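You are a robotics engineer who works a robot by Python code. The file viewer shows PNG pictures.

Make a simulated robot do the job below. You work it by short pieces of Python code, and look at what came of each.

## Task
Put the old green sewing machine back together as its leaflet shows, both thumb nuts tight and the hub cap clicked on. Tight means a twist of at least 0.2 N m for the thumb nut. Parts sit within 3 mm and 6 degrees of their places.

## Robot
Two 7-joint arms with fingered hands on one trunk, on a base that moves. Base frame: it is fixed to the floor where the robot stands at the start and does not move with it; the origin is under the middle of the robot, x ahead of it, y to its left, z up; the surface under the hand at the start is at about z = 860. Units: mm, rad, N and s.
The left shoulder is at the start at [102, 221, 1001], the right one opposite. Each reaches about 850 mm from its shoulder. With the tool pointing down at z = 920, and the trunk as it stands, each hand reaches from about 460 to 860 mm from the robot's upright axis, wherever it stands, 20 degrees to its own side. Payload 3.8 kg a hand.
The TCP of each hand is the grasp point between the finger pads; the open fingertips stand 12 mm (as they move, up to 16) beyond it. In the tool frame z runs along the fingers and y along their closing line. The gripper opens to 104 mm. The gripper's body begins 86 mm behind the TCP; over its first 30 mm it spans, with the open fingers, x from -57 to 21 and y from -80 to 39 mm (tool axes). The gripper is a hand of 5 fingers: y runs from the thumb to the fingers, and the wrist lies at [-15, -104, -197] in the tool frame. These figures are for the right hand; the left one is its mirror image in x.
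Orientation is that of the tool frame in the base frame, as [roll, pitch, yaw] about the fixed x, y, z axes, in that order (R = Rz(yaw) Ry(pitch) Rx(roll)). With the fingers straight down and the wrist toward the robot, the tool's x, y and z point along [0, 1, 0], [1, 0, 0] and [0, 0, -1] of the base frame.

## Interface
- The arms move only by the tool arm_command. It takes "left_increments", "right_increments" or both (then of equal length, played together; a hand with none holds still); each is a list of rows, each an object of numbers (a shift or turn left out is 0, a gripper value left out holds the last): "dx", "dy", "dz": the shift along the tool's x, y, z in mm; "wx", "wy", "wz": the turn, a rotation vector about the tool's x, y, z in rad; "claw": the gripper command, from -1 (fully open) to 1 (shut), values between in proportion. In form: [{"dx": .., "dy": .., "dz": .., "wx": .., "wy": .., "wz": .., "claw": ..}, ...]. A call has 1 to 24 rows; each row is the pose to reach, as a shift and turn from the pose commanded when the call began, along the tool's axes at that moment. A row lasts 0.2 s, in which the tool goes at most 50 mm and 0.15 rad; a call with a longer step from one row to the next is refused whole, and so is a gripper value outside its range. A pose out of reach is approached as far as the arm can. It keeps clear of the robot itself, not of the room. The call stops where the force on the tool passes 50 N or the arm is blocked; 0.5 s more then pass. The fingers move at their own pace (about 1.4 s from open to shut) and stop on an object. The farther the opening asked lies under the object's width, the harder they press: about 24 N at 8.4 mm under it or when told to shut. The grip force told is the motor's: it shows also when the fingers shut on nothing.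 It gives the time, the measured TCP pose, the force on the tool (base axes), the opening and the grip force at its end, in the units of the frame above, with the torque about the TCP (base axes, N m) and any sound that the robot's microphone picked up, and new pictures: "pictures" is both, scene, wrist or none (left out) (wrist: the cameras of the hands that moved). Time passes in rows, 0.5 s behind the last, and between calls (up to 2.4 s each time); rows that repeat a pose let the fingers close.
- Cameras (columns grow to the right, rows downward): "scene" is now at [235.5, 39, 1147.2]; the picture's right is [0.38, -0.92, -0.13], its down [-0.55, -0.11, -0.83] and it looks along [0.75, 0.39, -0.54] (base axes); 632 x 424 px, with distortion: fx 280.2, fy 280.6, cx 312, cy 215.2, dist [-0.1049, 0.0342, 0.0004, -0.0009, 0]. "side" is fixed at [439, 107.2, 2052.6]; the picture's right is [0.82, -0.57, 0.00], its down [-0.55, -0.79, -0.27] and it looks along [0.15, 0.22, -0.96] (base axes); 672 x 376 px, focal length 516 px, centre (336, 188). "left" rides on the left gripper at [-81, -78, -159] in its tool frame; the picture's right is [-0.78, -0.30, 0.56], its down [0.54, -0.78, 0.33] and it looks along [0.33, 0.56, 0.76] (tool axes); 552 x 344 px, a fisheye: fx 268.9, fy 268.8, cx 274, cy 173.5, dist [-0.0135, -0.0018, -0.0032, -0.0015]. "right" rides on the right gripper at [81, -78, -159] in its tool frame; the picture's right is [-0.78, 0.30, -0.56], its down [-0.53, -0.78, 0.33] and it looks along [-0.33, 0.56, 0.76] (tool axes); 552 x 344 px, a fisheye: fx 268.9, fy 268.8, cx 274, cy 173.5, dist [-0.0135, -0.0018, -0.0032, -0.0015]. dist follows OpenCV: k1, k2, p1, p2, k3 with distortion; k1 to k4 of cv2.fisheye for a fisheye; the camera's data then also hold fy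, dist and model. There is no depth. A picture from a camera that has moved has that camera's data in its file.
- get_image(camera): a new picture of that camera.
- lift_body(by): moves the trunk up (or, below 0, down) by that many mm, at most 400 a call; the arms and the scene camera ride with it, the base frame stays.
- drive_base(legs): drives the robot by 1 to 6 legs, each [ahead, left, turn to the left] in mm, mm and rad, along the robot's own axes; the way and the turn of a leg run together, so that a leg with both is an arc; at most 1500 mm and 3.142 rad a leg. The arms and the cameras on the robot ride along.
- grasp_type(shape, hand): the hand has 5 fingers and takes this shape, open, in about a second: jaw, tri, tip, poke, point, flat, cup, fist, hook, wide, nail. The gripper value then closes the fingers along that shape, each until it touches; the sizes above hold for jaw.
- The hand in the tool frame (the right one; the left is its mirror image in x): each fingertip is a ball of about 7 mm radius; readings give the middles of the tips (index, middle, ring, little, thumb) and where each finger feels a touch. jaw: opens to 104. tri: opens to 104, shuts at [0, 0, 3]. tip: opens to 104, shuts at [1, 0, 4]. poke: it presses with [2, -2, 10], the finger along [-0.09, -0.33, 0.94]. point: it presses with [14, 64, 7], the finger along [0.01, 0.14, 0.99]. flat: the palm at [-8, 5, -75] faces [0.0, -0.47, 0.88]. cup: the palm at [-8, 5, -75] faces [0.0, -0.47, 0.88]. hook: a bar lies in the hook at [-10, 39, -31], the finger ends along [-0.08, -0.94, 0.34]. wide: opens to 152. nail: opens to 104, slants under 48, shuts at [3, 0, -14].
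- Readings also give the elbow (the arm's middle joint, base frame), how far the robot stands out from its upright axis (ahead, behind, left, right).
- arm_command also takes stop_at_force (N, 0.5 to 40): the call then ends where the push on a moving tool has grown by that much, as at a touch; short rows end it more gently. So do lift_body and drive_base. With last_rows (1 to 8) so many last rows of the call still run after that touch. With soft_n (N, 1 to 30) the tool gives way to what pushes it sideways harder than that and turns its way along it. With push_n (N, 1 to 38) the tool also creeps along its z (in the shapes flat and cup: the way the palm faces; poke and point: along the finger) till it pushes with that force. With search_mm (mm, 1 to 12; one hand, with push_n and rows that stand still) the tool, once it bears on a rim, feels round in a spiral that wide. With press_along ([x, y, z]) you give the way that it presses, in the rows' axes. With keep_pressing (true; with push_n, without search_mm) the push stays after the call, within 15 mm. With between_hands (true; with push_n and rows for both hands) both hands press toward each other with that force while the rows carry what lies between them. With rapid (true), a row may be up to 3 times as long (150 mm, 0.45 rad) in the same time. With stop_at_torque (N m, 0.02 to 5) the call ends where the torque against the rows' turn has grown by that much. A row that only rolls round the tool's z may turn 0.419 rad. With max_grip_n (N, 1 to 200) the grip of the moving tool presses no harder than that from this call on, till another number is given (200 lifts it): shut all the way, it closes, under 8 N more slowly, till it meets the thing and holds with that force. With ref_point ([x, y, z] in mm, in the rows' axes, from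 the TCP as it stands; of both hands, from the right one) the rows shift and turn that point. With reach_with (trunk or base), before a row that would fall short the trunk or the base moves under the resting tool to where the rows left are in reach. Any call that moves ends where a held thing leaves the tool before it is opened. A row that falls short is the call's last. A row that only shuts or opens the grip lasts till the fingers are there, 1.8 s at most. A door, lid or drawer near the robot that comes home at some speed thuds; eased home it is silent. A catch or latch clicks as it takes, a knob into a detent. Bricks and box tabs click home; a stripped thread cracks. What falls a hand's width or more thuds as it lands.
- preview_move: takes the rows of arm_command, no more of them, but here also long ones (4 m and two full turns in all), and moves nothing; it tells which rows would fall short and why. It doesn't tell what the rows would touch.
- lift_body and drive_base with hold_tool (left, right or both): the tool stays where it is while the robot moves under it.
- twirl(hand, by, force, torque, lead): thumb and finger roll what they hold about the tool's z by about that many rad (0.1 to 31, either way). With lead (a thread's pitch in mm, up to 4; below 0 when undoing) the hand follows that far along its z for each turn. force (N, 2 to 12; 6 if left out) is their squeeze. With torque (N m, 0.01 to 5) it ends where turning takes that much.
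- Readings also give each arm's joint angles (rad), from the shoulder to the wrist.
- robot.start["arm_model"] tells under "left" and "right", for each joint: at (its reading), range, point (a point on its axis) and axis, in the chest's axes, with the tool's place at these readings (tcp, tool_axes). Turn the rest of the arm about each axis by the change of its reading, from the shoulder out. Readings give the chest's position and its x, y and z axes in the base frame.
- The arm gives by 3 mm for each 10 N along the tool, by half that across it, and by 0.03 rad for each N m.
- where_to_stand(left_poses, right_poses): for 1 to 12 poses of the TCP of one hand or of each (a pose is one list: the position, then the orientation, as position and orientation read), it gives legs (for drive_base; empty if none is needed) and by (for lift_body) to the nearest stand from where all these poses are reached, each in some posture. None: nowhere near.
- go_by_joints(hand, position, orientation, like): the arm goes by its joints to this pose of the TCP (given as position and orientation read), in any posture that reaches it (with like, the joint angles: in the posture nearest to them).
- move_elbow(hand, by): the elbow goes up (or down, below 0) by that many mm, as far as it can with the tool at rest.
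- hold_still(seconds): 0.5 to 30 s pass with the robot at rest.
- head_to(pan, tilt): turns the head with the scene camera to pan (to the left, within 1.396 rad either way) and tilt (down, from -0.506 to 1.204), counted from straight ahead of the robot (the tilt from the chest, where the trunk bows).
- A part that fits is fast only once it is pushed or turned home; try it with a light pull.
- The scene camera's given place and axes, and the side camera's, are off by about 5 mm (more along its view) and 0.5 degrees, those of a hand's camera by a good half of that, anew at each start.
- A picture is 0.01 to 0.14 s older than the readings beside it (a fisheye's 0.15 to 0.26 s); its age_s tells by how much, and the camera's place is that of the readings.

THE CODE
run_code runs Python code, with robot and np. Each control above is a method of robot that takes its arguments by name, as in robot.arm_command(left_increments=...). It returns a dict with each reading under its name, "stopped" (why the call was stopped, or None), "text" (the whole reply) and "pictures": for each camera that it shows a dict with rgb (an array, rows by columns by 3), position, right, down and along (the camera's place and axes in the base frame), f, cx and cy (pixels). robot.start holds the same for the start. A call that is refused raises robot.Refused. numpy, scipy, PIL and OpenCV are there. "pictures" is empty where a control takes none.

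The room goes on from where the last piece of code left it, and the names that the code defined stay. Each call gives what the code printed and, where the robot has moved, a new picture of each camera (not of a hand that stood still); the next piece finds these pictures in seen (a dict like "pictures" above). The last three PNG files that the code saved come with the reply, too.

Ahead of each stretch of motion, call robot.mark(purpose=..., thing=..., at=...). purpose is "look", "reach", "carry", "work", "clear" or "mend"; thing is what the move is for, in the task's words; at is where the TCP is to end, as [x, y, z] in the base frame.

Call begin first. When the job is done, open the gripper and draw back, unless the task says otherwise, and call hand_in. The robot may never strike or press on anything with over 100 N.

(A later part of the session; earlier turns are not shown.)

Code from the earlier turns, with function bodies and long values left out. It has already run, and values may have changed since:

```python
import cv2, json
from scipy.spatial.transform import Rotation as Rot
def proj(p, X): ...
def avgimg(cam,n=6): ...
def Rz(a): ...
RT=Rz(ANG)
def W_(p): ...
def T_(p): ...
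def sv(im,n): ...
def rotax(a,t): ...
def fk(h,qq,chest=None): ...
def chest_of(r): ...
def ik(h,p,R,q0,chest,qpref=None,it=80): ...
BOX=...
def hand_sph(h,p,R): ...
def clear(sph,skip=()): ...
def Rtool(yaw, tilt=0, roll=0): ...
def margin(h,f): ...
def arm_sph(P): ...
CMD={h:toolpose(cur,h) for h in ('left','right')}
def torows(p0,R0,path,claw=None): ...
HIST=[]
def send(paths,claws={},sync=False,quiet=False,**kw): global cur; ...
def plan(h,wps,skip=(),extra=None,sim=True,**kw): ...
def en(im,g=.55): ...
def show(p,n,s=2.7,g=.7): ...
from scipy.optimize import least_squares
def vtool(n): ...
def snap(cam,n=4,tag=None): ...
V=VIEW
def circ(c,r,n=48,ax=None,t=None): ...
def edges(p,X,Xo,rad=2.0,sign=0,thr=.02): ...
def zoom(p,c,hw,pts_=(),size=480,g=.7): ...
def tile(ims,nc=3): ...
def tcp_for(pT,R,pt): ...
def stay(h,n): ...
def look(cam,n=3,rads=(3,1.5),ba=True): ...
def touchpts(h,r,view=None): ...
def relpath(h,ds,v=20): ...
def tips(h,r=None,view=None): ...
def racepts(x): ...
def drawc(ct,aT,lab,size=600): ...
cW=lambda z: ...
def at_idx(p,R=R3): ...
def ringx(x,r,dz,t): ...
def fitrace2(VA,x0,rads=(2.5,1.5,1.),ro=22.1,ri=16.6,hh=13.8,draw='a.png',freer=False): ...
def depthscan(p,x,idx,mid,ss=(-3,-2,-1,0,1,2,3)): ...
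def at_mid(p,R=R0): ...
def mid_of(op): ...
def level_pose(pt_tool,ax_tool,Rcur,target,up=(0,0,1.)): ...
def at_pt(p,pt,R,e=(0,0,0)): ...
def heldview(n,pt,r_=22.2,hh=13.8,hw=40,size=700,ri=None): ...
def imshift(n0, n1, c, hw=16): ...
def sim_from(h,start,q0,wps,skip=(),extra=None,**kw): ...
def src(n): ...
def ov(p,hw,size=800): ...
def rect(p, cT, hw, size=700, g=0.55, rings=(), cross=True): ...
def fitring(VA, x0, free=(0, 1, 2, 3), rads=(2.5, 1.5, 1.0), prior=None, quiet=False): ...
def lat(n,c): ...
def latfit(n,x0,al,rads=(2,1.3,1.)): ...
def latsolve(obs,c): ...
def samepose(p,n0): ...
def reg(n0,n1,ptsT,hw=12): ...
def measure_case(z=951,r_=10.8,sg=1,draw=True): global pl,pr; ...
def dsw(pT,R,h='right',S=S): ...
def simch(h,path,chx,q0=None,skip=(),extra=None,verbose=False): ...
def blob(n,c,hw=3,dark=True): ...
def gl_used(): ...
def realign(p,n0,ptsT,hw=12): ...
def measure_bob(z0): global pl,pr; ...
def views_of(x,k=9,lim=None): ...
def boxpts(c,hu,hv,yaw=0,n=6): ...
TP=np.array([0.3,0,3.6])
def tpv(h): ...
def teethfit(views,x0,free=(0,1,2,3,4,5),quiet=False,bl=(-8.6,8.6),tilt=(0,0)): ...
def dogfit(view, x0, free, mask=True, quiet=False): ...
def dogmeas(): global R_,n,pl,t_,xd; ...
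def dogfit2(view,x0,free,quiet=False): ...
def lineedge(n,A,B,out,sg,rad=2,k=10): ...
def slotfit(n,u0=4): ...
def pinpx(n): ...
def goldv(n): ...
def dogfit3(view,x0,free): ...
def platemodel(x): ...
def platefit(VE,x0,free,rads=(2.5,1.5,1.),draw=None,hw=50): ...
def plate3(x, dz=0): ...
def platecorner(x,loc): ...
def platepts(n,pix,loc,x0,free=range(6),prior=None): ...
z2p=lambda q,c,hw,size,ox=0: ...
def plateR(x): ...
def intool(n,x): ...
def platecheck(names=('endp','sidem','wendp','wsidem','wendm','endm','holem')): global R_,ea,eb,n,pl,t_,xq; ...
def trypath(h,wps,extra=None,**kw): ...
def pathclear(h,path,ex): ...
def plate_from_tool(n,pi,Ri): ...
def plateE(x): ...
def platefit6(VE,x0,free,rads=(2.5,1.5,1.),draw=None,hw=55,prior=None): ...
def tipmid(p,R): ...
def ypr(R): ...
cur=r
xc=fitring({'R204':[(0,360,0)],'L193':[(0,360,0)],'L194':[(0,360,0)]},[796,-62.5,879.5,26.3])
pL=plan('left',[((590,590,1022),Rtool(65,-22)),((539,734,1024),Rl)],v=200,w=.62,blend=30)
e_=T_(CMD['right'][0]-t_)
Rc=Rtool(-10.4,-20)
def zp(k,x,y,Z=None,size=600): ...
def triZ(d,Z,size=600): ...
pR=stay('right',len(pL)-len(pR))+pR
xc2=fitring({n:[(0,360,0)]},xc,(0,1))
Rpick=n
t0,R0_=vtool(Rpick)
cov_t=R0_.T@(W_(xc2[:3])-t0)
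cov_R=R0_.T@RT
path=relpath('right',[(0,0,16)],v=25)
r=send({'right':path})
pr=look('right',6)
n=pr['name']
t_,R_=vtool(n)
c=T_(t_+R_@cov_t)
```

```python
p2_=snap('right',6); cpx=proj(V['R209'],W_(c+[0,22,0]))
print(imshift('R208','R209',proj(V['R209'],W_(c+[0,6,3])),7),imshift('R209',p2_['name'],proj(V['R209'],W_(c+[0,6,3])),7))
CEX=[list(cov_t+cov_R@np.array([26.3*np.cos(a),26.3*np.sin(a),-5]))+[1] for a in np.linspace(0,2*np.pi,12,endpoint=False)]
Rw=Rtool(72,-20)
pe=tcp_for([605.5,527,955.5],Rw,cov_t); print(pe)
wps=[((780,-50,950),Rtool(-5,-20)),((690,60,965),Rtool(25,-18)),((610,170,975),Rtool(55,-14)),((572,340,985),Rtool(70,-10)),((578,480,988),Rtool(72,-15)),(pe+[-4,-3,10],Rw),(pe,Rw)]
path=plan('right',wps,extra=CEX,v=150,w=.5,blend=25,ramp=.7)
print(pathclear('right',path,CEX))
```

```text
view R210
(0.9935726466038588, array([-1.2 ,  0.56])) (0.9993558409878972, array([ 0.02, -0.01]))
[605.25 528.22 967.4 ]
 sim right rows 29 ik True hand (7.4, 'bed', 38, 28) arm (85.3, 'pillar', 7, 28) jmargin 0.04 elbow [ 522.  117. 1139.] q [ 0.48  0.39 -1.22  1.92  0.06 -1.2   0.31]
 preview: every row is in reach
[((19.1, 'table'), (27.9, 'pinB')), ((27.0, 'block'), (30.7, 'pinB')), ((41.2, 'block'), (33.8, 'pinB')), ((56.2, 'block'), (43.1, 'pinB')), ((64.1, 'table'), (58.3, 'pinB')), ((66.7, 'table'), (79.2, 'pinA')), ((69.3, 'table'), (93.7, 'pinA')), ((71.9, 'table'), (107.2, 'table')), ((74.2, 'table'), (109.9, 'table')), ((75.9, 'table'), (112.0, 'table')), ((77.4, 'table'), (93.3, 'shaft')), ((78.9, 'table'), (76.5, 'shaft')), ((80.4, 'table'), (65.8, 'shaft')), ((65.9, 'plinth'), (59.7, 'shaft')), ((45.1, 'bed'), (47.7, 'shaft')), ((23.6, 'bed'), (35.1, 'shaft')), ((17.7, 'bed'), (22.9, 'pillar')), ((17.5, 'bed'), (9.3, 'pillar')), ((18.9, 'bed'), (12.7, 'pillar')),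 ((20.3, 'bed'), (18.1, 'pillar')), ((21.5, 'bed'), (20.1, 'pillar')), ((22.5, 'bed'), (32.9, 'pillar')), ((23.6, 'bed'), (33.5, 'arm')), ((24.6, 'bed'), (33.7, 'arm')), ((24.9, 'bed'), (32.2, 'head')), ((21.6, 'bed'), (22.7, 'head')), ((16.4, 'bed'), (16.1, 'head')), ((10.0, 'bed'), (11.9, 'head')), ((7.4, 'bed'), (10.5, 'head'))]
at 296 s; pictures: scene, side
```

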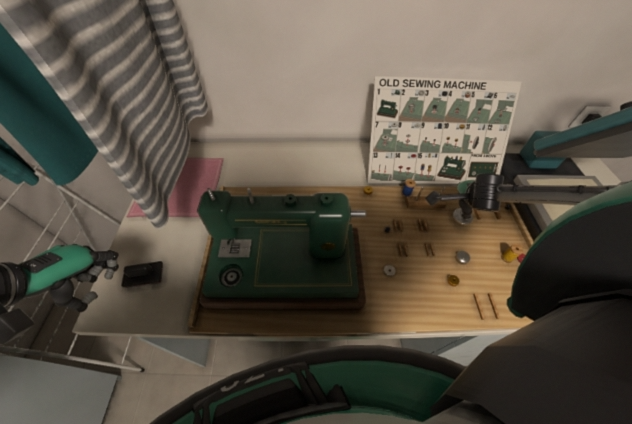

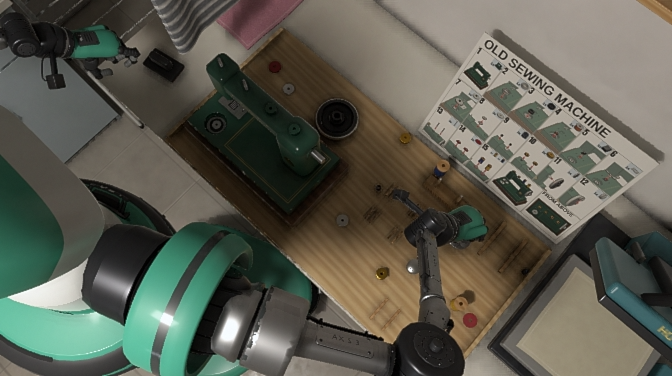

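```python
def detail(h,path,ex=None,step=1):
    ch=chest_of(cur); qq=np.array(cur[h+'_joint angles'])
    for i,(p,R) in enumerate(path):
        qq,o=ik(h,p,R,qq,ch); hs=hand_sph(h,p,R); 
        if i%step: continue
        s=''
        if ex is not None: e=np.array(ex); s=clear(np.c_[e[:,:3]@R.T+p,e[:,3]])[:2]
        P=fk(h,qq,ch)[2]
        print(i,T_(p).round(),clear(hs),s,clear(arm_sph(P))[:2],qq.round(2),'m%.2f'%margin(h,qq),'dsw',round(np.linalg.norm(P[0]-(p+R@np.array([-15 if h=='right' else 15,-104,-197])))),'' if o else 'NOIK')
print([np.round(j['range'],2).tolist() for j in robot.start['arm_model']['right']['joints']] if 'joints' in robot.start['arm_model']['right'] else robot.start['arm_model']['right'].keys())
wps=[((780,-50,950),Rtool(-5,-20)),((690,60,960),Rtool(25,-16)),((603,170,968),Rtool(55,-11)),((568,290,978),Rtool(68,-8)),((570,400,983),Rtool(72,-10)),((580,485,985),Rtool(72,-16)),(pe+[-4,-3,8],Rw),(pe,Rw)]
path=plan('right',wps,extra=CEX,v=150,w=.5,blend=25,ramp=.7); detail('right',path,CEX)
```

```text
dict_keys(['at', 'range', 'point', 'axis', 'slides', 'tcp', 'tool_axes'])
 sim right rows 29 ik True hand (7.4, 'bed', 38, 28) arm (86.0, 'pillar', 7, 28) jmargin 0.04 elbow [ 521.  117. 1137.] q [ 0.47  0.39 -1.21  1.92  0.06 -1.2   0.3 ]
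 preview: every row is in reach
0 [796. -61. 909.] (27.9, 'pinB', 14) (19.1, 'table') (205.5, 'pinB') [ 0.27  1.43 -1.03  1.66  0.32 -0.84  1.37] m0.86 dsw 504 
1 [792. -58. 920.] (30.7, 'pinB', 15) (27.0, 'block') (212.1, 'lid') [ 0.27  1.47 -1.03  1.71  0.33 -0.84  1.37] m0.80 dsw 493 
2 [784. -52. 938.] (33.8, 'pinB', 15) (41.2, 'block') (215.0, 'lid') [ 0.26  1.55 -1.03  1.8   0.33 -0.83  1.38] m0.72 dsw 475 
3 [771. -39. 951.] (42.8, 'pinB', 15) (55.8, 'block') (223.8, 'lid') [ 0.25  1.61 -1.04  1.9   0.29 -0.81  1.4 ] m0.62 dsw 453 
4 [754. -19. 953.] (57.4, 'pinB', 15) (62.4, 'table') (229.6, 'shaft') [ 0.23  1.66 -1.07  1.98  0.22 -0.77  1.44] m0.54 dsw 433 
5 [738.   2. 955.] (78.2, 'pinA', 15) (63.9, 'table') (227.7, 'shaft') [ 0.21  1.69 -1.09  2.05  0.13 -0.74  1.47] m0.46 dsw 415 
6 [721.  22. 957.] (92.1, 'pinA', 15) (65.4, 'table') (227.0, 'shaft') [ 0.2   1.72 -1.11  2.12  0.04 -0.71  1.49] m0.40 dsw 398 
7 [705.  42. 958.] (103.3, 'table', 24) (66.9, 'table') (227.1, 'shaft') [ 0.19  1.74 -1.14  2.18 -0.04 -0.69  1.5 ] m0.34 dsw 382 
8 [688.  62. 960.] (105.1, 'table', 24) (68.3, 'table') (227.6, 'shaft') [ 0.18  1.75 -1.15  2.23 -0.12 -0.66  1.5 ] m0.28 dsw 367 
9 [672.  83. 962.] (106.8, 'table', 24) (69.4, 'table') (227.8, 'shaft') [ 0.17  1.76 -1.17  2.27 -0.18 -0.63  1.48] m0.24 dsw 354 
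10 [656. 103. 963.] (97.0, 'shaft', 10) (70.5, 'table') (227.7, 'shaft') [ 0.16  1.76 -1.17  2.31 -0.22 -0.6   1.45] m0.20 dsw 343 
11 [640. 123. 965.] (80.5, 'shaft', 10) (71.6, 'table') (227.1, 'shaft') [ 0.15  1.76 -1.17  2.35 -0.25 -0.57  1.41] m0.16 dsw 332 
12 [624. 143. 966.] (70.2, 'shaft', 10) (72.6, 'table') (225.9, 'shaft') [ 0.14  1.75 -1.17  2.38 -0.27 -0.54  1.35] m0.13 dsw 322 
13 [609. 164. 968.] (64.3, 'shaft', 11) (62.2, 'plinth') (223.5, 'shaft') [ 0.12  1.73 -1.16  2.41 -0.26 -0.52  1.27] m0.10 dsw 312 
14 [598. 189. 970.] (53.7, 'shaft', 12) (44.1, 'bed') (214.7, 'pillar') [ 0.09  1.69 -1.11  2.44 -0.17 -0.52  1.13] m0.08 dsw 301 
15 [589. 217. 972.] (42.4, 'shaft', 13) (20.5, 'bed') (199.0, 'pillar') [ 0.08  1.61 -1.06  2.46 -0.05 -0.56  0.96] m0.06 dsw 291 
16 [581. 245. 974.] (31.6, 'pillar', 12) (12.6, 'bed') (183.6, 'pillar') [ 0.09  1.52 -1.04  2.47  0.07 -0.62  0.8 ] m0.05 dsw 283 
17 [573. 272. 977.] (19.4, 'pillar', 13) (11.6, 'bed') (168.6, 'pillar') [ 0.11  1.42 -1.03  2.47  0.17 -0.68  0.65] m0.04 dsw 277 
18 [569. 301. 978.] (21.1, 'pillar', 13) (13.5, 'bed') (152.8, 'pillar') [ 0.15  1.31 -1.04  2.46  0.24 -0.76  0.54] m0.05 dsw 274 
19 [569. 330. 980.] (21.6, 'pillar', 13) (15.0, 'bed') (136.6, 'pillar') [ 0.2   1.18 -1.05  2.43  0.26 -0.86  0.47] m0.08 dsw 274 
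20 [569. 359. 981.] (21.9, 'pillar', 13) (16.6, 'bed') (123.7, 'pillar') [ 0.24  1.05 -1.07  2.4   0.27 -0.95  0.42] m0.12 dsw 277 
21 [570. 388. 982.] (32.7, 'pillar', 13) (18.1, 'bed') (115.5, 'pillar') [ 0.29  0.93 -1.09  2.35  0.27 -1.03  0.38] m0.16 dsw 284 
22 [572. 417. 983.] (34.8, 'arm', 13) (19.6, 'bed') (113.5, 'pillar') [ 0.33  0.81 -1.12  2.3   0.23 -1.1   0.35] m0.22 dsw 293 
23 [575. 446. 984.] (34.1, 'arm', 13) (21.2, 'bed') (110.4, 'pillar') [ 0.36  0.69 -1.14  2.23  0.18 -1.17  0.34] m0.28 dsw 304 
24 [579. 475. 984.] (33.0, 'arm', 13) (22.4, 'bed') (105.6, 'pillar') [ 0.4   0.57 -1.17  2.15  0.13 -1.22  0.33] m0.36 dsw 319 
25 [589. 501. 981.] (23.9, 'head', 13) (20.0, 'bed') (97.8, 'pillar') [ 0.44  0.48 -1.19  2.06  0.1  -1.23  0.32] m0.45 dsw 339 
26 [598. 518. 976.] (16.8, 'head', 13) (15.2, 'bed') (90.7, 'pillar') [ 0.46  0.42 -1.21  1.98  0.07 -1.23  0.31] m0.53 dsw 357 
27 [603. 526. 970.] (12.1, 'head', 13) (9.7, 'bed') (87.2, 'pillar') [ 0.47  0.39 -1.21  1.94  0.06 -1.21  0.3 ] m0.58 dsw 368 
28 [605. 528. 967.] (10.5, 'head', 13) (7.4, 'bed') (86.0, 'pillar') [ 0.47  0.39 -1.21  1.92  0.06 -1.2   0.3 ] m0.59 dsw 372
at 296 s; pictures: scene, side
```

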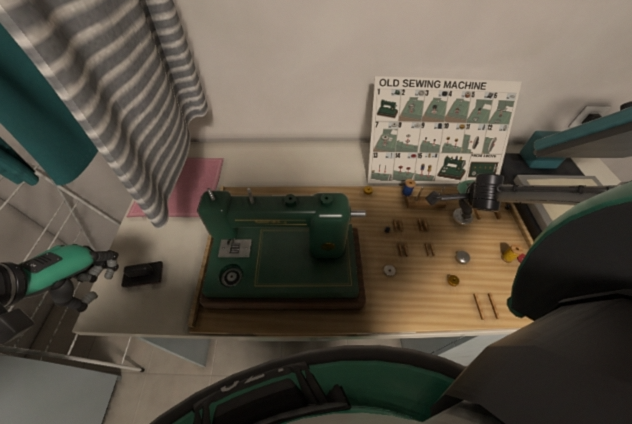

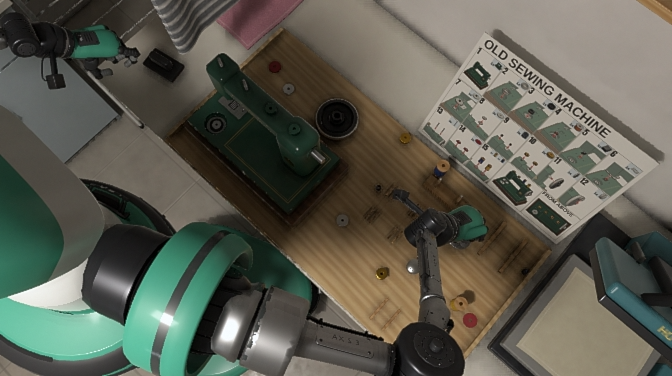

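```python
wps=[((780,-50,950),Rtool(-5,-20)),((690,60,960),Rtool(25,-16)),((603,170,971),Rtool(55,-11)),((569,290,980),Rtool(68,-8)),((570,400,983),Rtool(72,-10)),((580,485,985),Rtool(72,-16)),(pe+[-4,-3,8],Rw),(pe,Rw)]
path=plan('right',wps,extra=CEX,v=190,w=.62,blend=25,ramp=.7)
pv=robot.preview_move(right_increments=torows(*CMD['right'],path[:24]))['text'].split('\n')[0]; print(len(path),pv)
if 'every row' in pv and len(path)<=24:
    r=send({'right':path})
    if not r['stopped']: CMD['right']=path[-1]
    pr=look('right',6); n=pr['name']; pl=look('left',6); nl=pl['name']; t_,R_=vtool(n); c=T_(t_+R_@cov_t); print(c)
    WELL=[605.55,526.9,941.95]
    sv(np.hstack([zoom(V[k],proj(V[k],W_([605.5,527,950])),hw,[circ(W_(c),26.35),circ(W_(WELL),26.6)],800) for k,hw in ((n,55),(nl,32))]),'a.png')
```

```text
sim right rows 24 ik True hand (7.4, 'bed', 38, 23) arm (87.5, 'pillar', 7, 23) jmargin 0.04 elbow [ 517.  117. 1135.] q [ 0.46  0.38 -1.2   1.92  0.05 -1.2   0.29]
 preview: every row is in reach
24 every row is in reach
right t=300.8 T [570.35 402.29 983.6 ] yaw 71.4 z [ 0.17 -0.07 -0.98] F [-0.04 -0.61 -0.5 ] Tq [0.01 0.02 0.02] open 0.0 grip 5.3 stop: stopped in row 20 (right hand): the held thing left the tool; the commanded pose is now the measured one | cmd-meas [ 34.9  125.93 -16.2 ] 9.43
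    {"right joints allow a turn about the tool's z of": [1.92, -4.189], 'stopped in row 20 (right hand)': 'the held thing left the tool; the commanded pose is now the measured one'}
view R211
 tcp [570.43 402.82 984.34] cmd-act [-0.07 -0.53 -0.74] tilt [172.65 -64.49] pts 1 crv 77
view L212
 tcp [ 538.44  732.36 1026.26] cmd-act [ 0.56  1.64 -2.26] tilt [ 0.44 -0.36] pts 3 crv 13
[568.79 402.16 972.51]
at 306 s; pictures: scene, right, side, a.png
```

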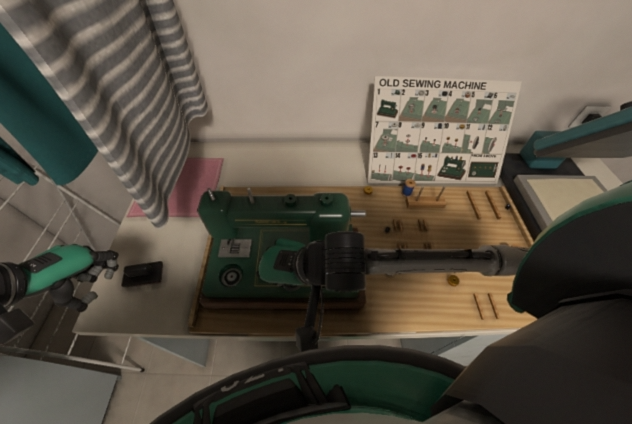

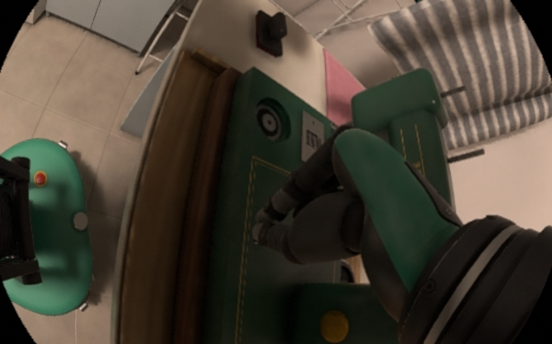

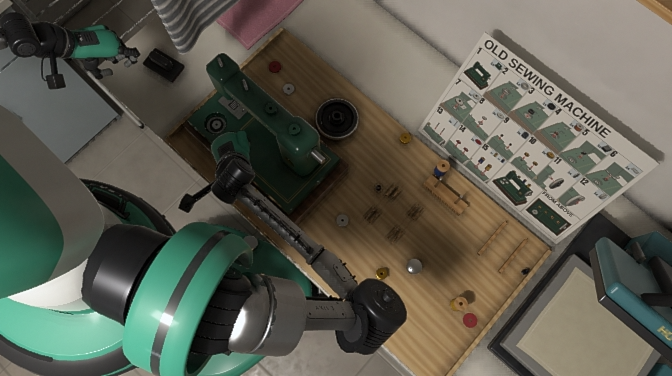

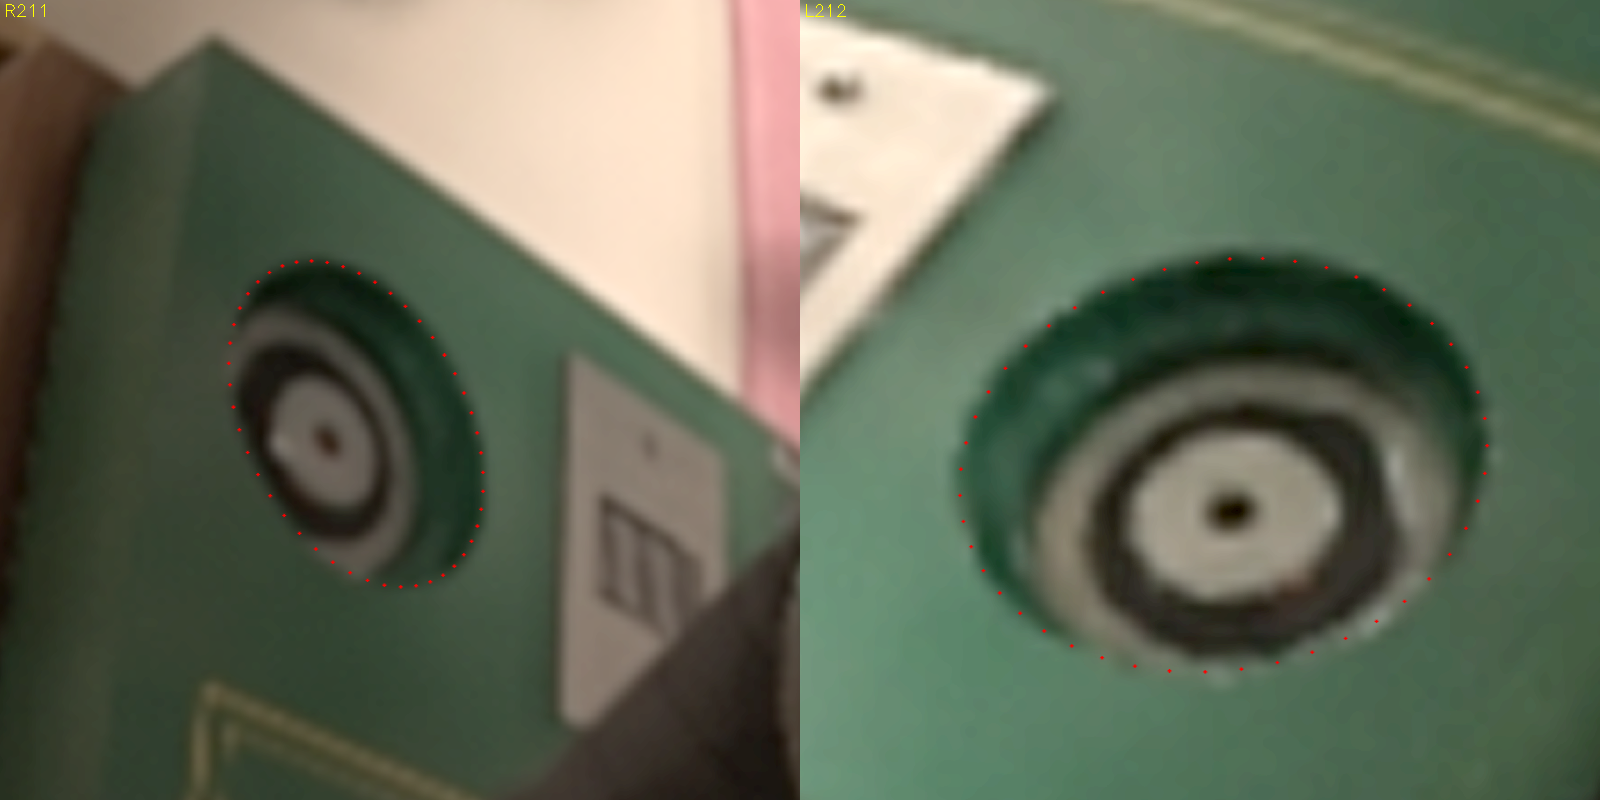

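```python
print(HIST[-1]['text'])
ps=snap('scene',6); pd=snap('side',6)
show(ps,'a.png',2.6,.6); show(pd,'b.png',2.5,.6); sv(np.vstack([en(cv2.resize(V[k]['rgb'],None,fx=2.2,fy=2.2,interpolation=cv2.INTER_CUBIC),.55) for k in ('R211','L212')]),'c.png')
```

```text
clock: 300.8
left_position: [362.2, 831.8, 1026.9]
left_orientation: [3.141, 0.0, 1.448]
left_wrist_force: [-0.1, -0.4, 0.1]
left_torque: [0.02, 0.0, -0.02]
left_opening: 27.1
left_finger_force: 0.0
left_shape: nail
left_fingertips: [[-1.5, 21.2, -12.8], [8.4, -3.1, -46.9], [24.6, -6.5, -54.8], [36.9, -8.5, -61.8], [-2.1, -20.2, -14.2]]
left_joint angles: [0.187, 1.464, -0.646, 2.117, 1.285, -0.599, -0.086]
left_elbow: [-48.7, 855.7, 1338.9]
right_position: [467.0, 518.7, 983.6]
right_orientation: [-3.135, 0.185, 3.042]
right_wrist_force: [0.1, -0.6, -0.5]
right_torque: [0.01, 0.02, 0.02]
right_opening: 0.0
right_finger_force: 5.3
right_shape: tip
right_fingertips: [[1.5, 5.5, 3.7], [-8.9, -4.7, -47.1], [-24.5, -7.1, -56.8], [-36.1, -7.6, -61.3], [0.3, -8.2, 4.2]]
right_joint angles: [0.314, 0.859, -1.107, 2.332, 0.244, -1.094, 0.375]
right_elbow: [496.9, 99.1, 1187.8]
right joints allow a turn about the tool's z of: [1.92, -4.189]
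trunk travel left (down, up): [-452.0, 4.0]
robot x, y, heading: [194.1, 403.6, 0.571]
stands out: [431.0, 356.0, 577.0, 491.0]
chest position: [169.1, 388.4, 1380.9]
chest axes: [[0.8395, 0.5433, 0.0005], [-0.5433, 0.8395, 0.0013], [0.0003, -0.0014, 1.0]]
head pan, tilt: [-0.351, 0.948]
stopped in row 20 (right hand): the held thing left the tool; the commanded pose is now the measured one
view S213
view D214
at 312 s; pictures: a.png, b.png, c.png
```

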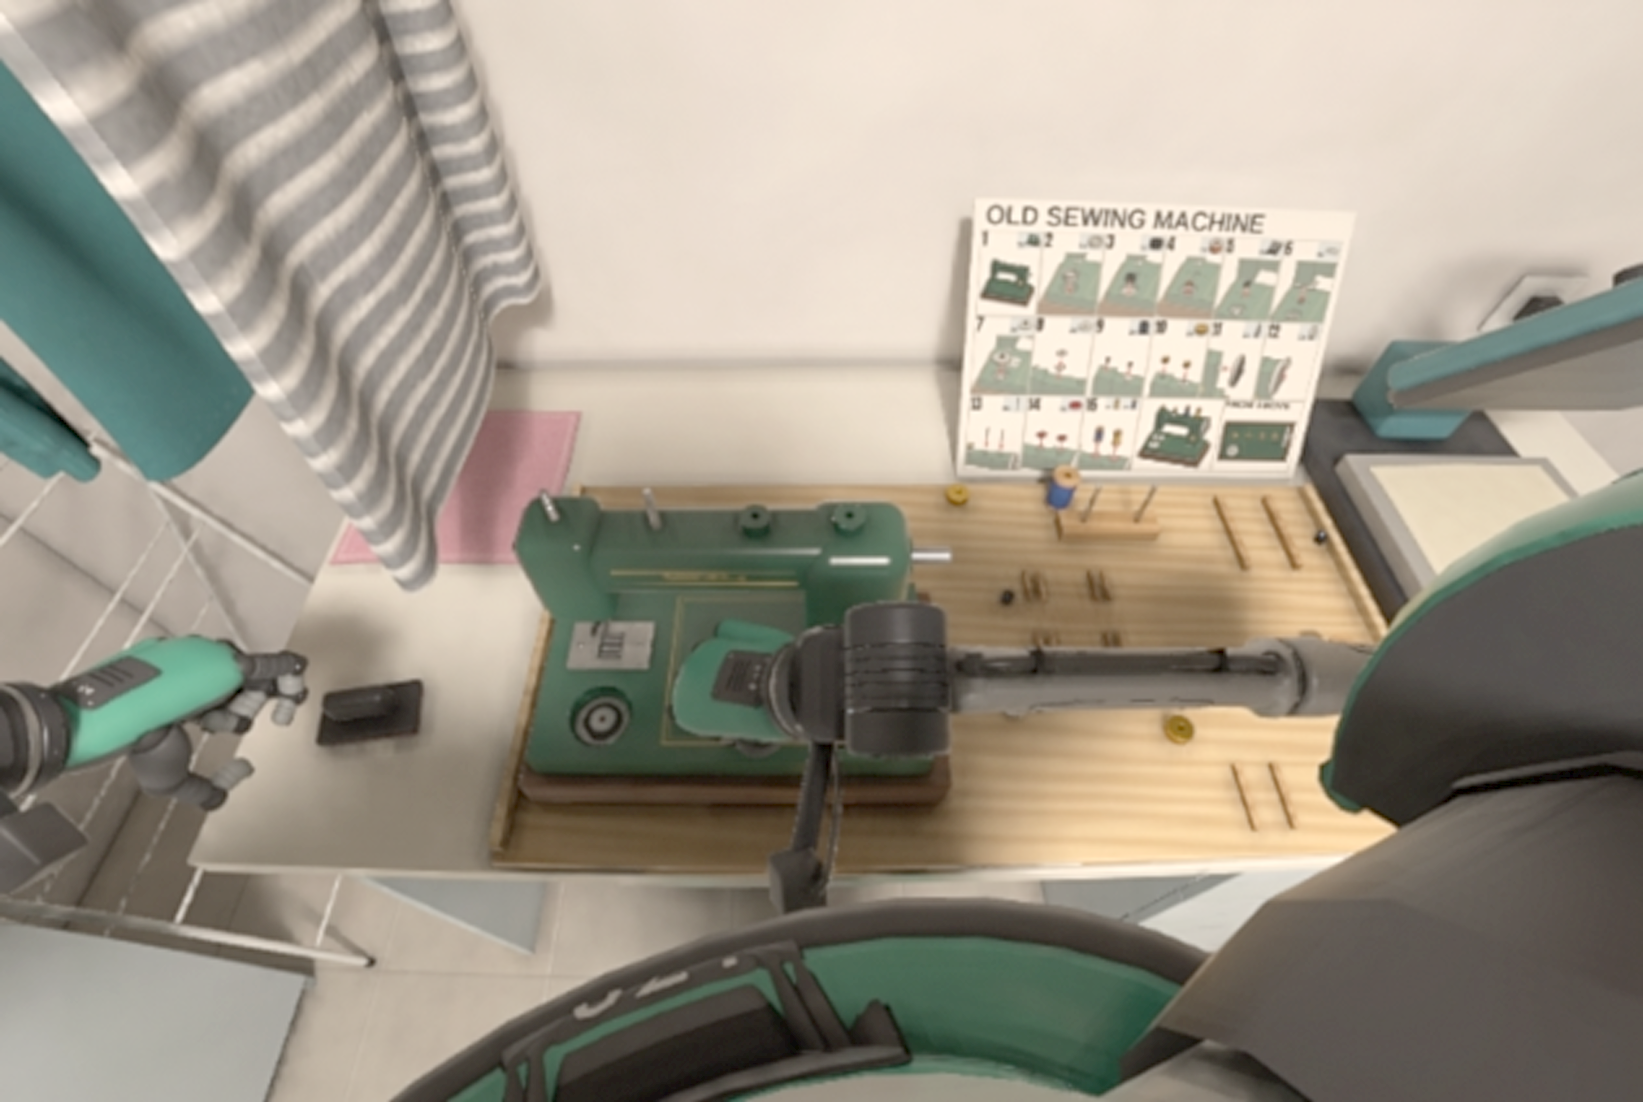

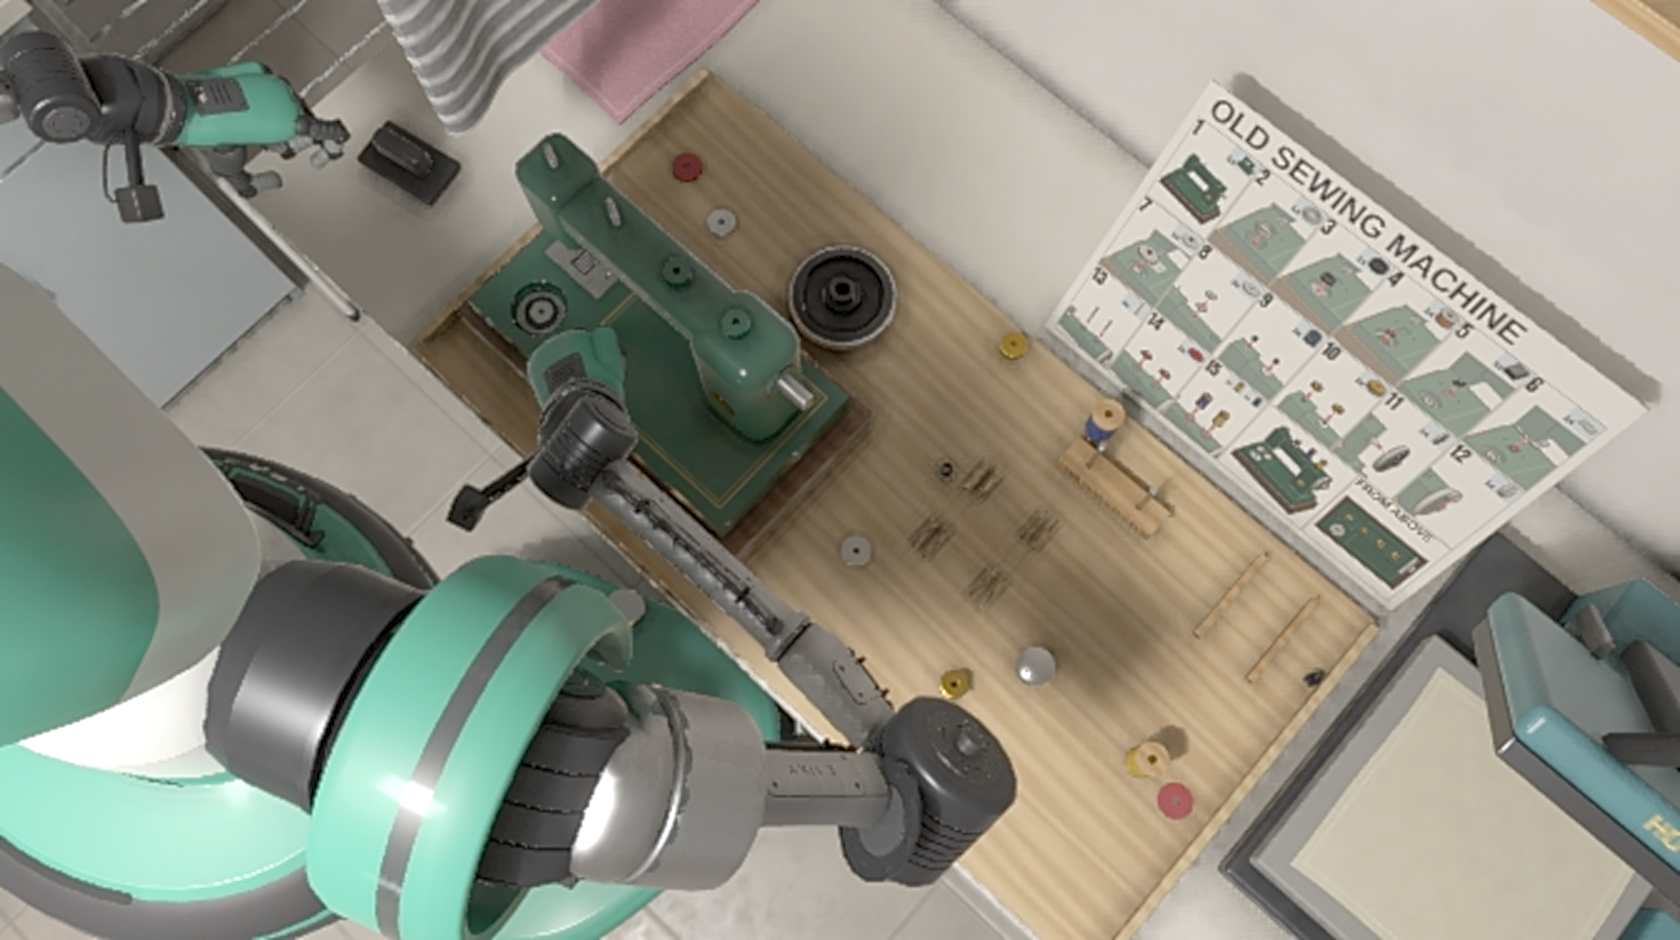

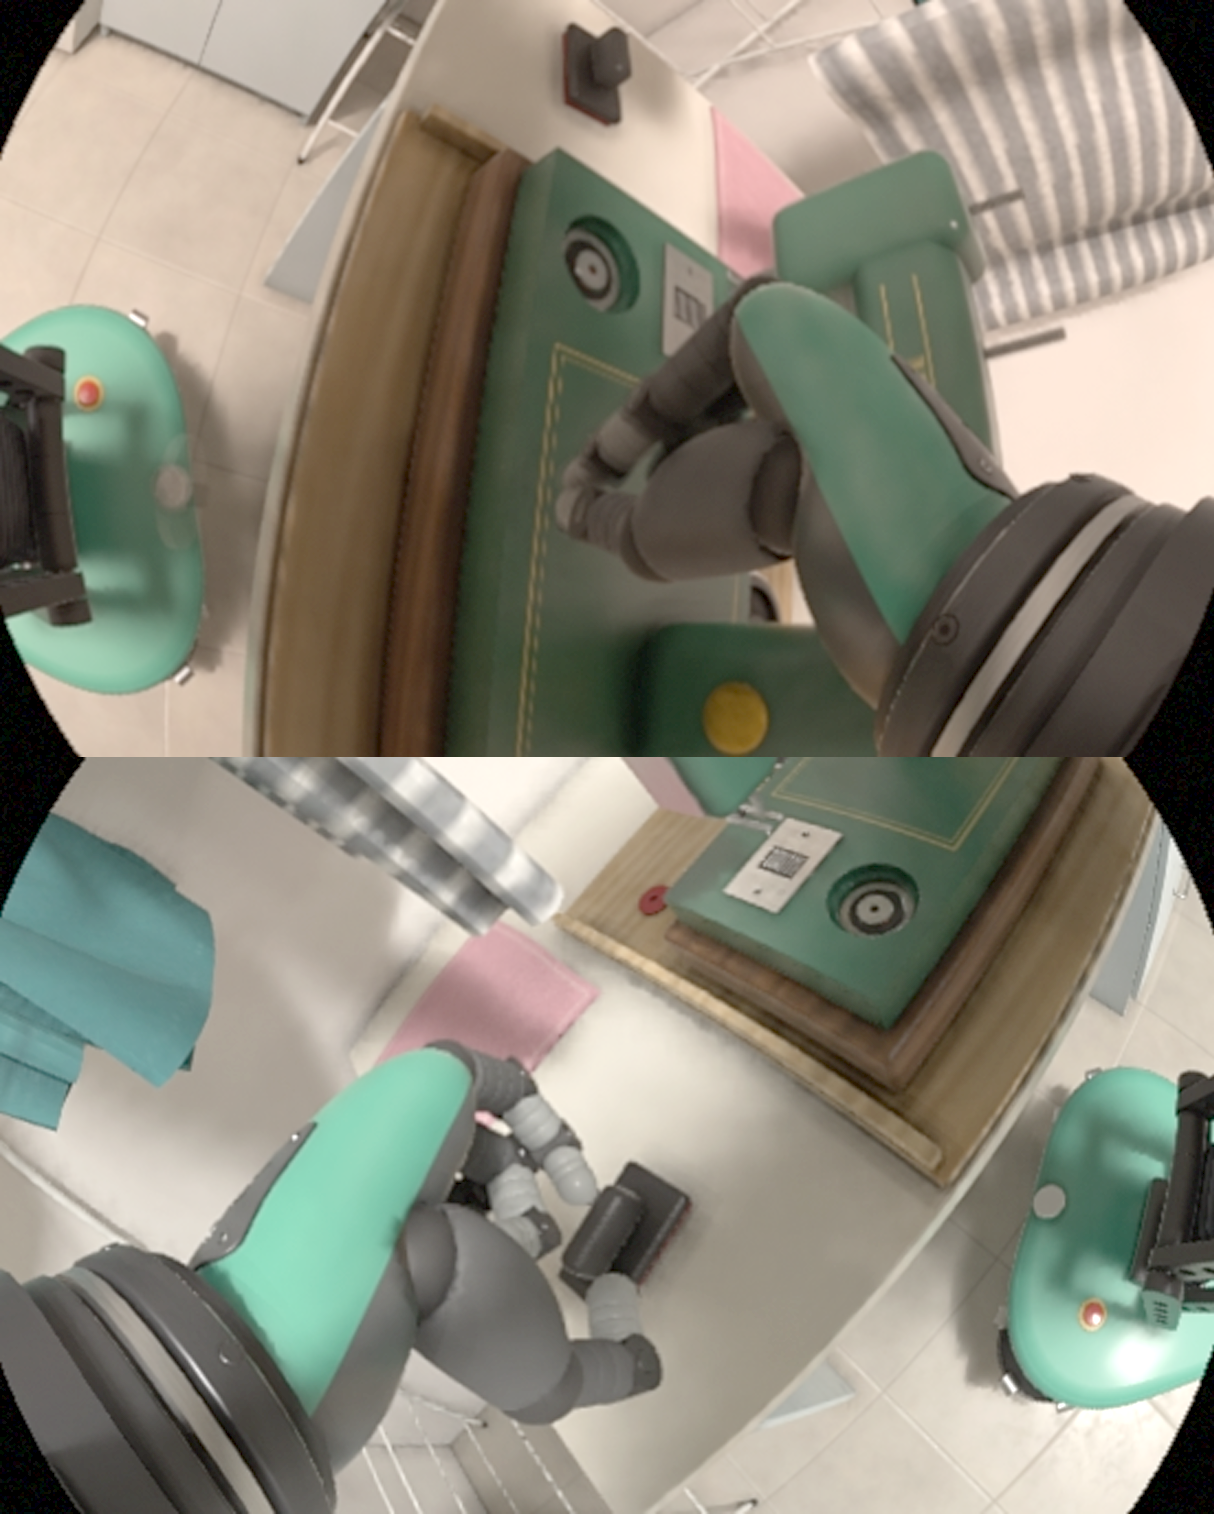

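```python
pr=snap('right',6); pl=snap('left',6); pd=snap('side',6)
samepose(pr,'R211'); samepose(pl,'L212')
print(pr['name'],pl['name'],pd['name'])
sv(tile([zoom(pr,[80,221],30,[],700),zoom(pl,[477,202],30,[],700),zoom(pd,[251,243],30,[],700)],3),'a.png')
```

```text
view R215
view L216
view D217
R215 L216 D217
at 318 s; pictures: none, as the robot has not moved
```

```python
ims=[]
for i in range(3):
    for cam,c_ in (('right',[80,221]),('left',[477,202]),('side',[251,243])):
        q_=avgimg(cam,1); q_['name']=cam; ims.append(zoom(q_,c_,30,[],500))
sv(tile(ims,3),'cov.png')
```

```text
at 323 s; pictures: cov.png
```

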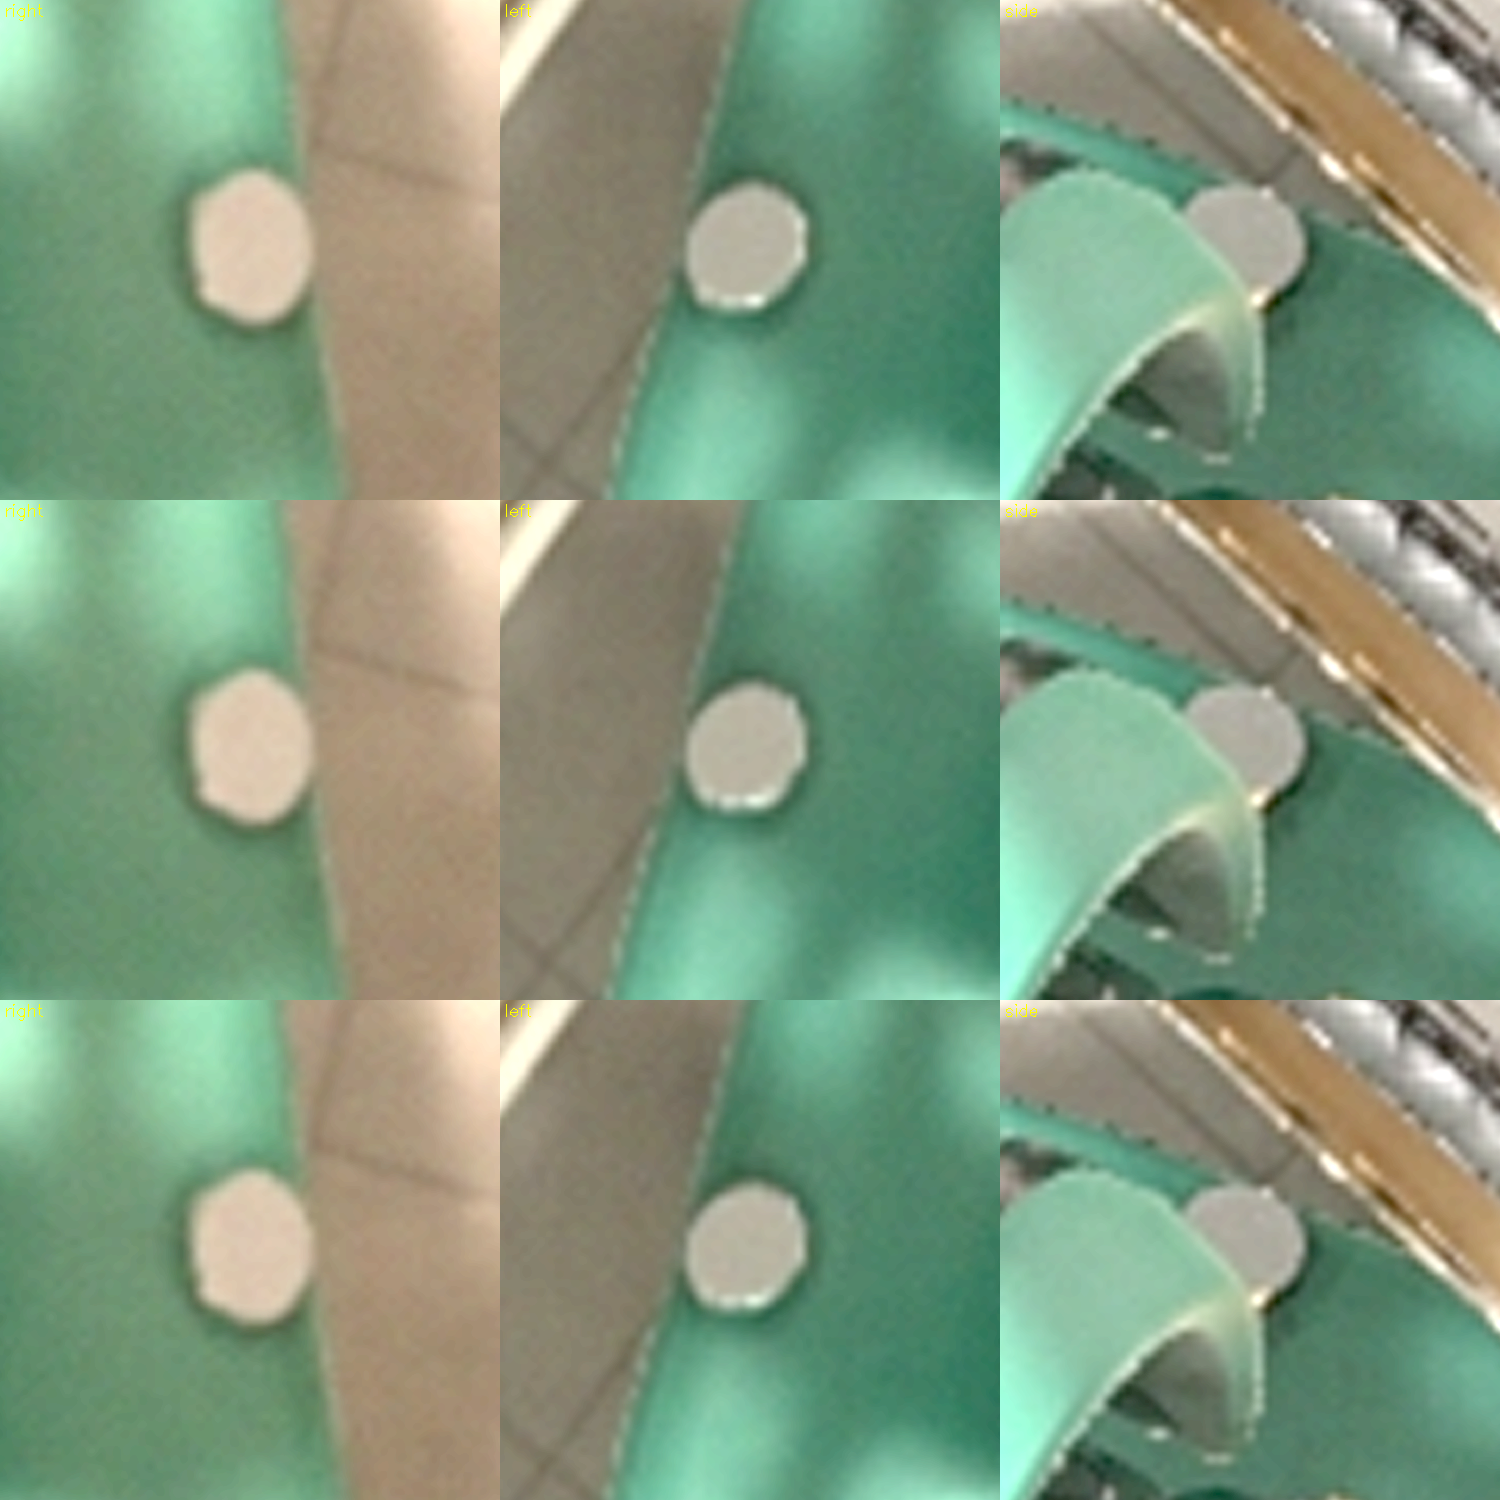

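```python
Z={'R215':([80,221],30,(0,0)),'L216':([477,202],30,(500,0)),'D217':([251,243],30,(1000,0))}
X,e=triZ({'R215':(252,247),'L216':(747,247),'D217':(1244,244)},Z,500); print(X,e)
xb=np.array(cur['robot x, y, heading']); Xw=W_(X); d=Xw[:2]-xb[:2]; ca,sa=np.cos(xb[2]),np.sin(xb[2]); print('robot frame',ca*d[0]+sa*d[1],-sa*d[0]+ca*d[1],Xw[2])
def ringT(x):
    Rm=rotax([1,0,0],np.radians(x[3]))@rotax([0,1,0],np.radians(x[4])); return Rm
def fitdisc(views,x0,r,free=range(5),rads=(3,2,1.2),sign=0,arcs_=None,quiet=False):
    x=np.array(x0,float); free=list(free)
    def pts(x,t,rr): return (x[:3]+rr*np.c_[np.cos(t),np.sin(t),0*t]@ringT(x).T)@RT.T
    for rad in rads:
        E=[]
        for n in views:
            t=np.radians(np.concatenate([np.arange(a,b,5.) for a,b in (arcs_ or {}).get(n,[(0,360)])]))
            uv,nr,ok=edges(V[n],pts(x,t,r),pts(x,t,r+1),rad,sign); E.append((n,t[ok],uv[ok],nr[ok]))
        def f(y):
            xx=x.copy(); xx[free]=y; return np.concatenate([((proj(V[n],pts(xx,t,r))-uv)*nr).sum(1) for n,t,uv,nr in E if len(t)])
        so=least_squares(f,x[free],loss='cauchy',f_scale=.25); x[free]=so.x
    if not quiet: print(x.round(2),'n',len(so.fun),'med %.2f'%np.median(np.abs(so.fun)),'normal',ringT(x)[:,2].round(2))
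    return x,pts(x,np.linspace(0,2*np.pi,36),r)
for a in ((0,0),(20,0),(-20,0),(0,20),(0,-20)):
    xd,P=fitdisc(['R215','L216','D217'],[*X,*a],26.5,sign=-1)
sv(tile([zoom(V[k],Z[k][0],20,[P],600) for k in Z],3),'cov.png')
```

```text
[470.11 427.67 274.28] [[-0.1, 0.5], [-0.2, 0.1], [-0.4, -0.2]]
robot frame 206.20769052129262 7.347513396524903 274.27964206218365
[470.2  428.57 278.65  -2.43  22.98] n 196 med 0.15 normal [0.39 0.04 0.92]
[470.2  428.57 278.65  -2.43  22.98] n 196 med 0.15 normal [0.39 0.04 0.92]
[470.2  428.57 278.65  -2.43  22.98] n 196 med 0.15 normal [0.39 0.04 0.92]
[470.2  428.57 278.65  -2.43  22.98] n 196 med 0.15 normal [0.39 0.04 0.92]
[469.68 429.27 268.72   5.35 -23.63] n 185 med 0.26 normal [-0.4  -0.09  0.91]
at 323 s; pictures: cov.png
```

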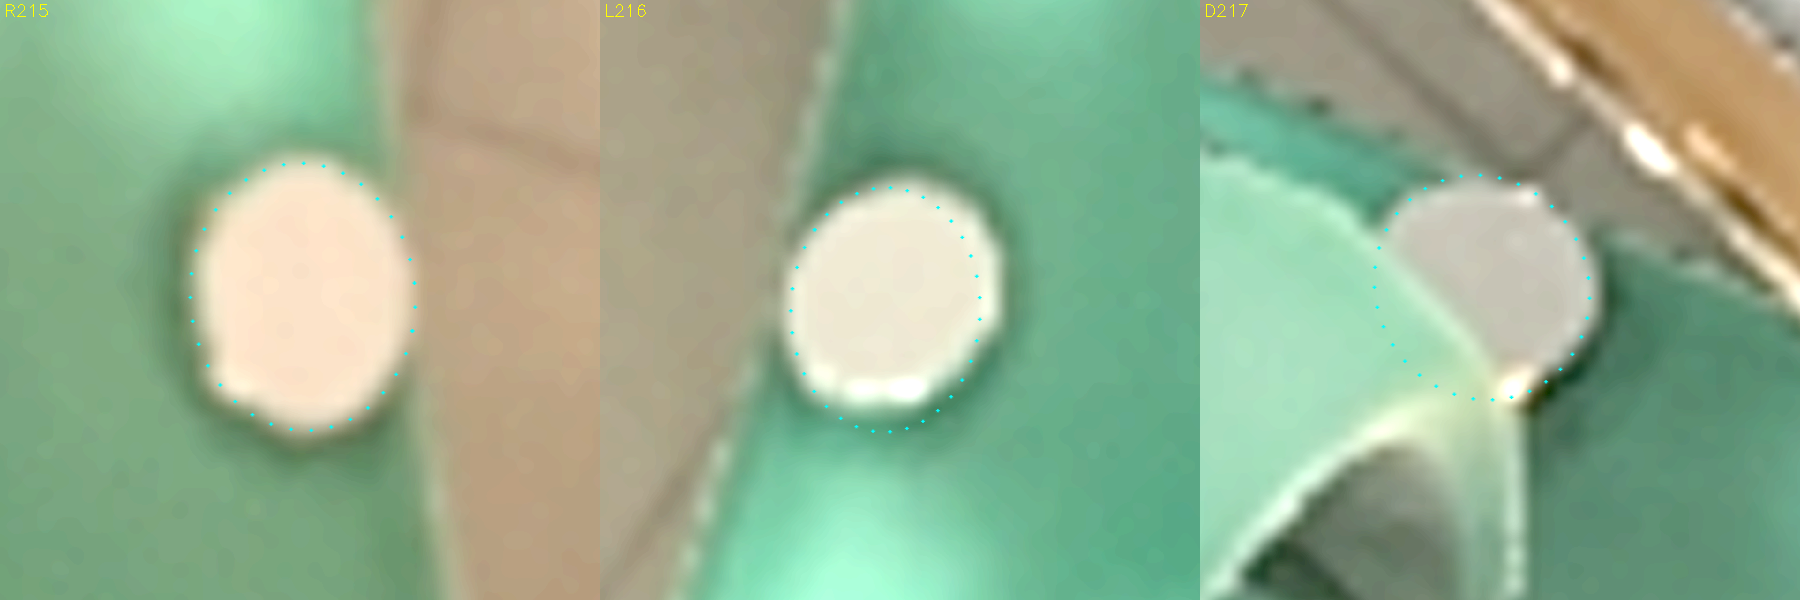

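```python
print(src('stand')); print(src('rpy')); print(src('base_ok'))
def RB():
    xb=cur['robot x, y, heading']; return np.array([xb[0],xb[1],0.]),Rz(xb[2])
def wts(h,pw,R):
    try:
        o=robot.where_to_stand(**{h+'_poses':[list(map(float,pw))+list(map(float,Rot.from_matrix(R).as_euler('xyz')))]}); return o['text'].replace('\n',' | ')[:200]
    except Exception as e: return 'ERR '+str(e)[:200]
o_,Rb=RB()
def Rrob(yaw,tilt=0,roll=0): return RB()[1]@RT.T@Rtool(yaw,tilt,roll)
for z in (12,60,150):
    print('floor',z,wts('right',o_+Rb@np.array([450,-150,z]),Rrob(20)))
for z in (276,290,310,340):
    print('base',z,wts('right',o_+Rb@np.array([206,7,z]),Rrob(90)))
print(robot.start['chest position'],robot.start['chest axes'],robot.start['trunk travel left (down, up)'])
```

```text
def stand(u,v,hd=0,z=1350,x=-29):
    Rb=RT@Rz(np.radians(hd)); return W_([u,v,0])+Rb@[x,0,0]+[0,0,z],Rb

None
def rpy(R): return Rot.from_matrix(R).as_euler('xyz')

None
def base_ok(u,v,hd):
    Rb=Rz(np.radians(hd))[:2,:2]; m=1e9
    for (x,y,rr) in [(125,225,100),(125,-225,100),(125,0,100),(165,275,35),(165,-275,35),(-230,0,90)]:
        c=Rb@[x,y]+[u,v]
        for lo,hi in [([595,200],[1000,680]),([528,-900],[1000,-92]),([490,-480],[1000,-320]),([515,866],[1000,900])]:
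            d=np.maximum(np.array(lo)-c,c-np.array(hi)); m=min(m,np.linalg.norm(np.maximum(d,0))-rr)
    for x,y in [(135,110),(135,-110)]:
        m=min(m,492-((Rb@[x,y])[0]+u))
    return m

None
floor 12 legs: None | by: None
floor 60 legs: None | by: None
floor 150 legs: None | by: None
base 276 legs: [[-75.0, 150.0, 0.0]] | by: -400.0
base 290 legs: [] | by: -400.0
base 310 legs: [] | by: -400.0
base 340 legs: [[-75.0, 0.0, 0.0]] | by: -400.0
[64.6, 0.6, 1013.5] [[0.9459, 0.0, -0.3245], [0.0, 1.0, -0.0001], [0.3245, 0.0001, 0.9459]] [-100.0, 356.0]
at 326 s; pictures: scene, side
```

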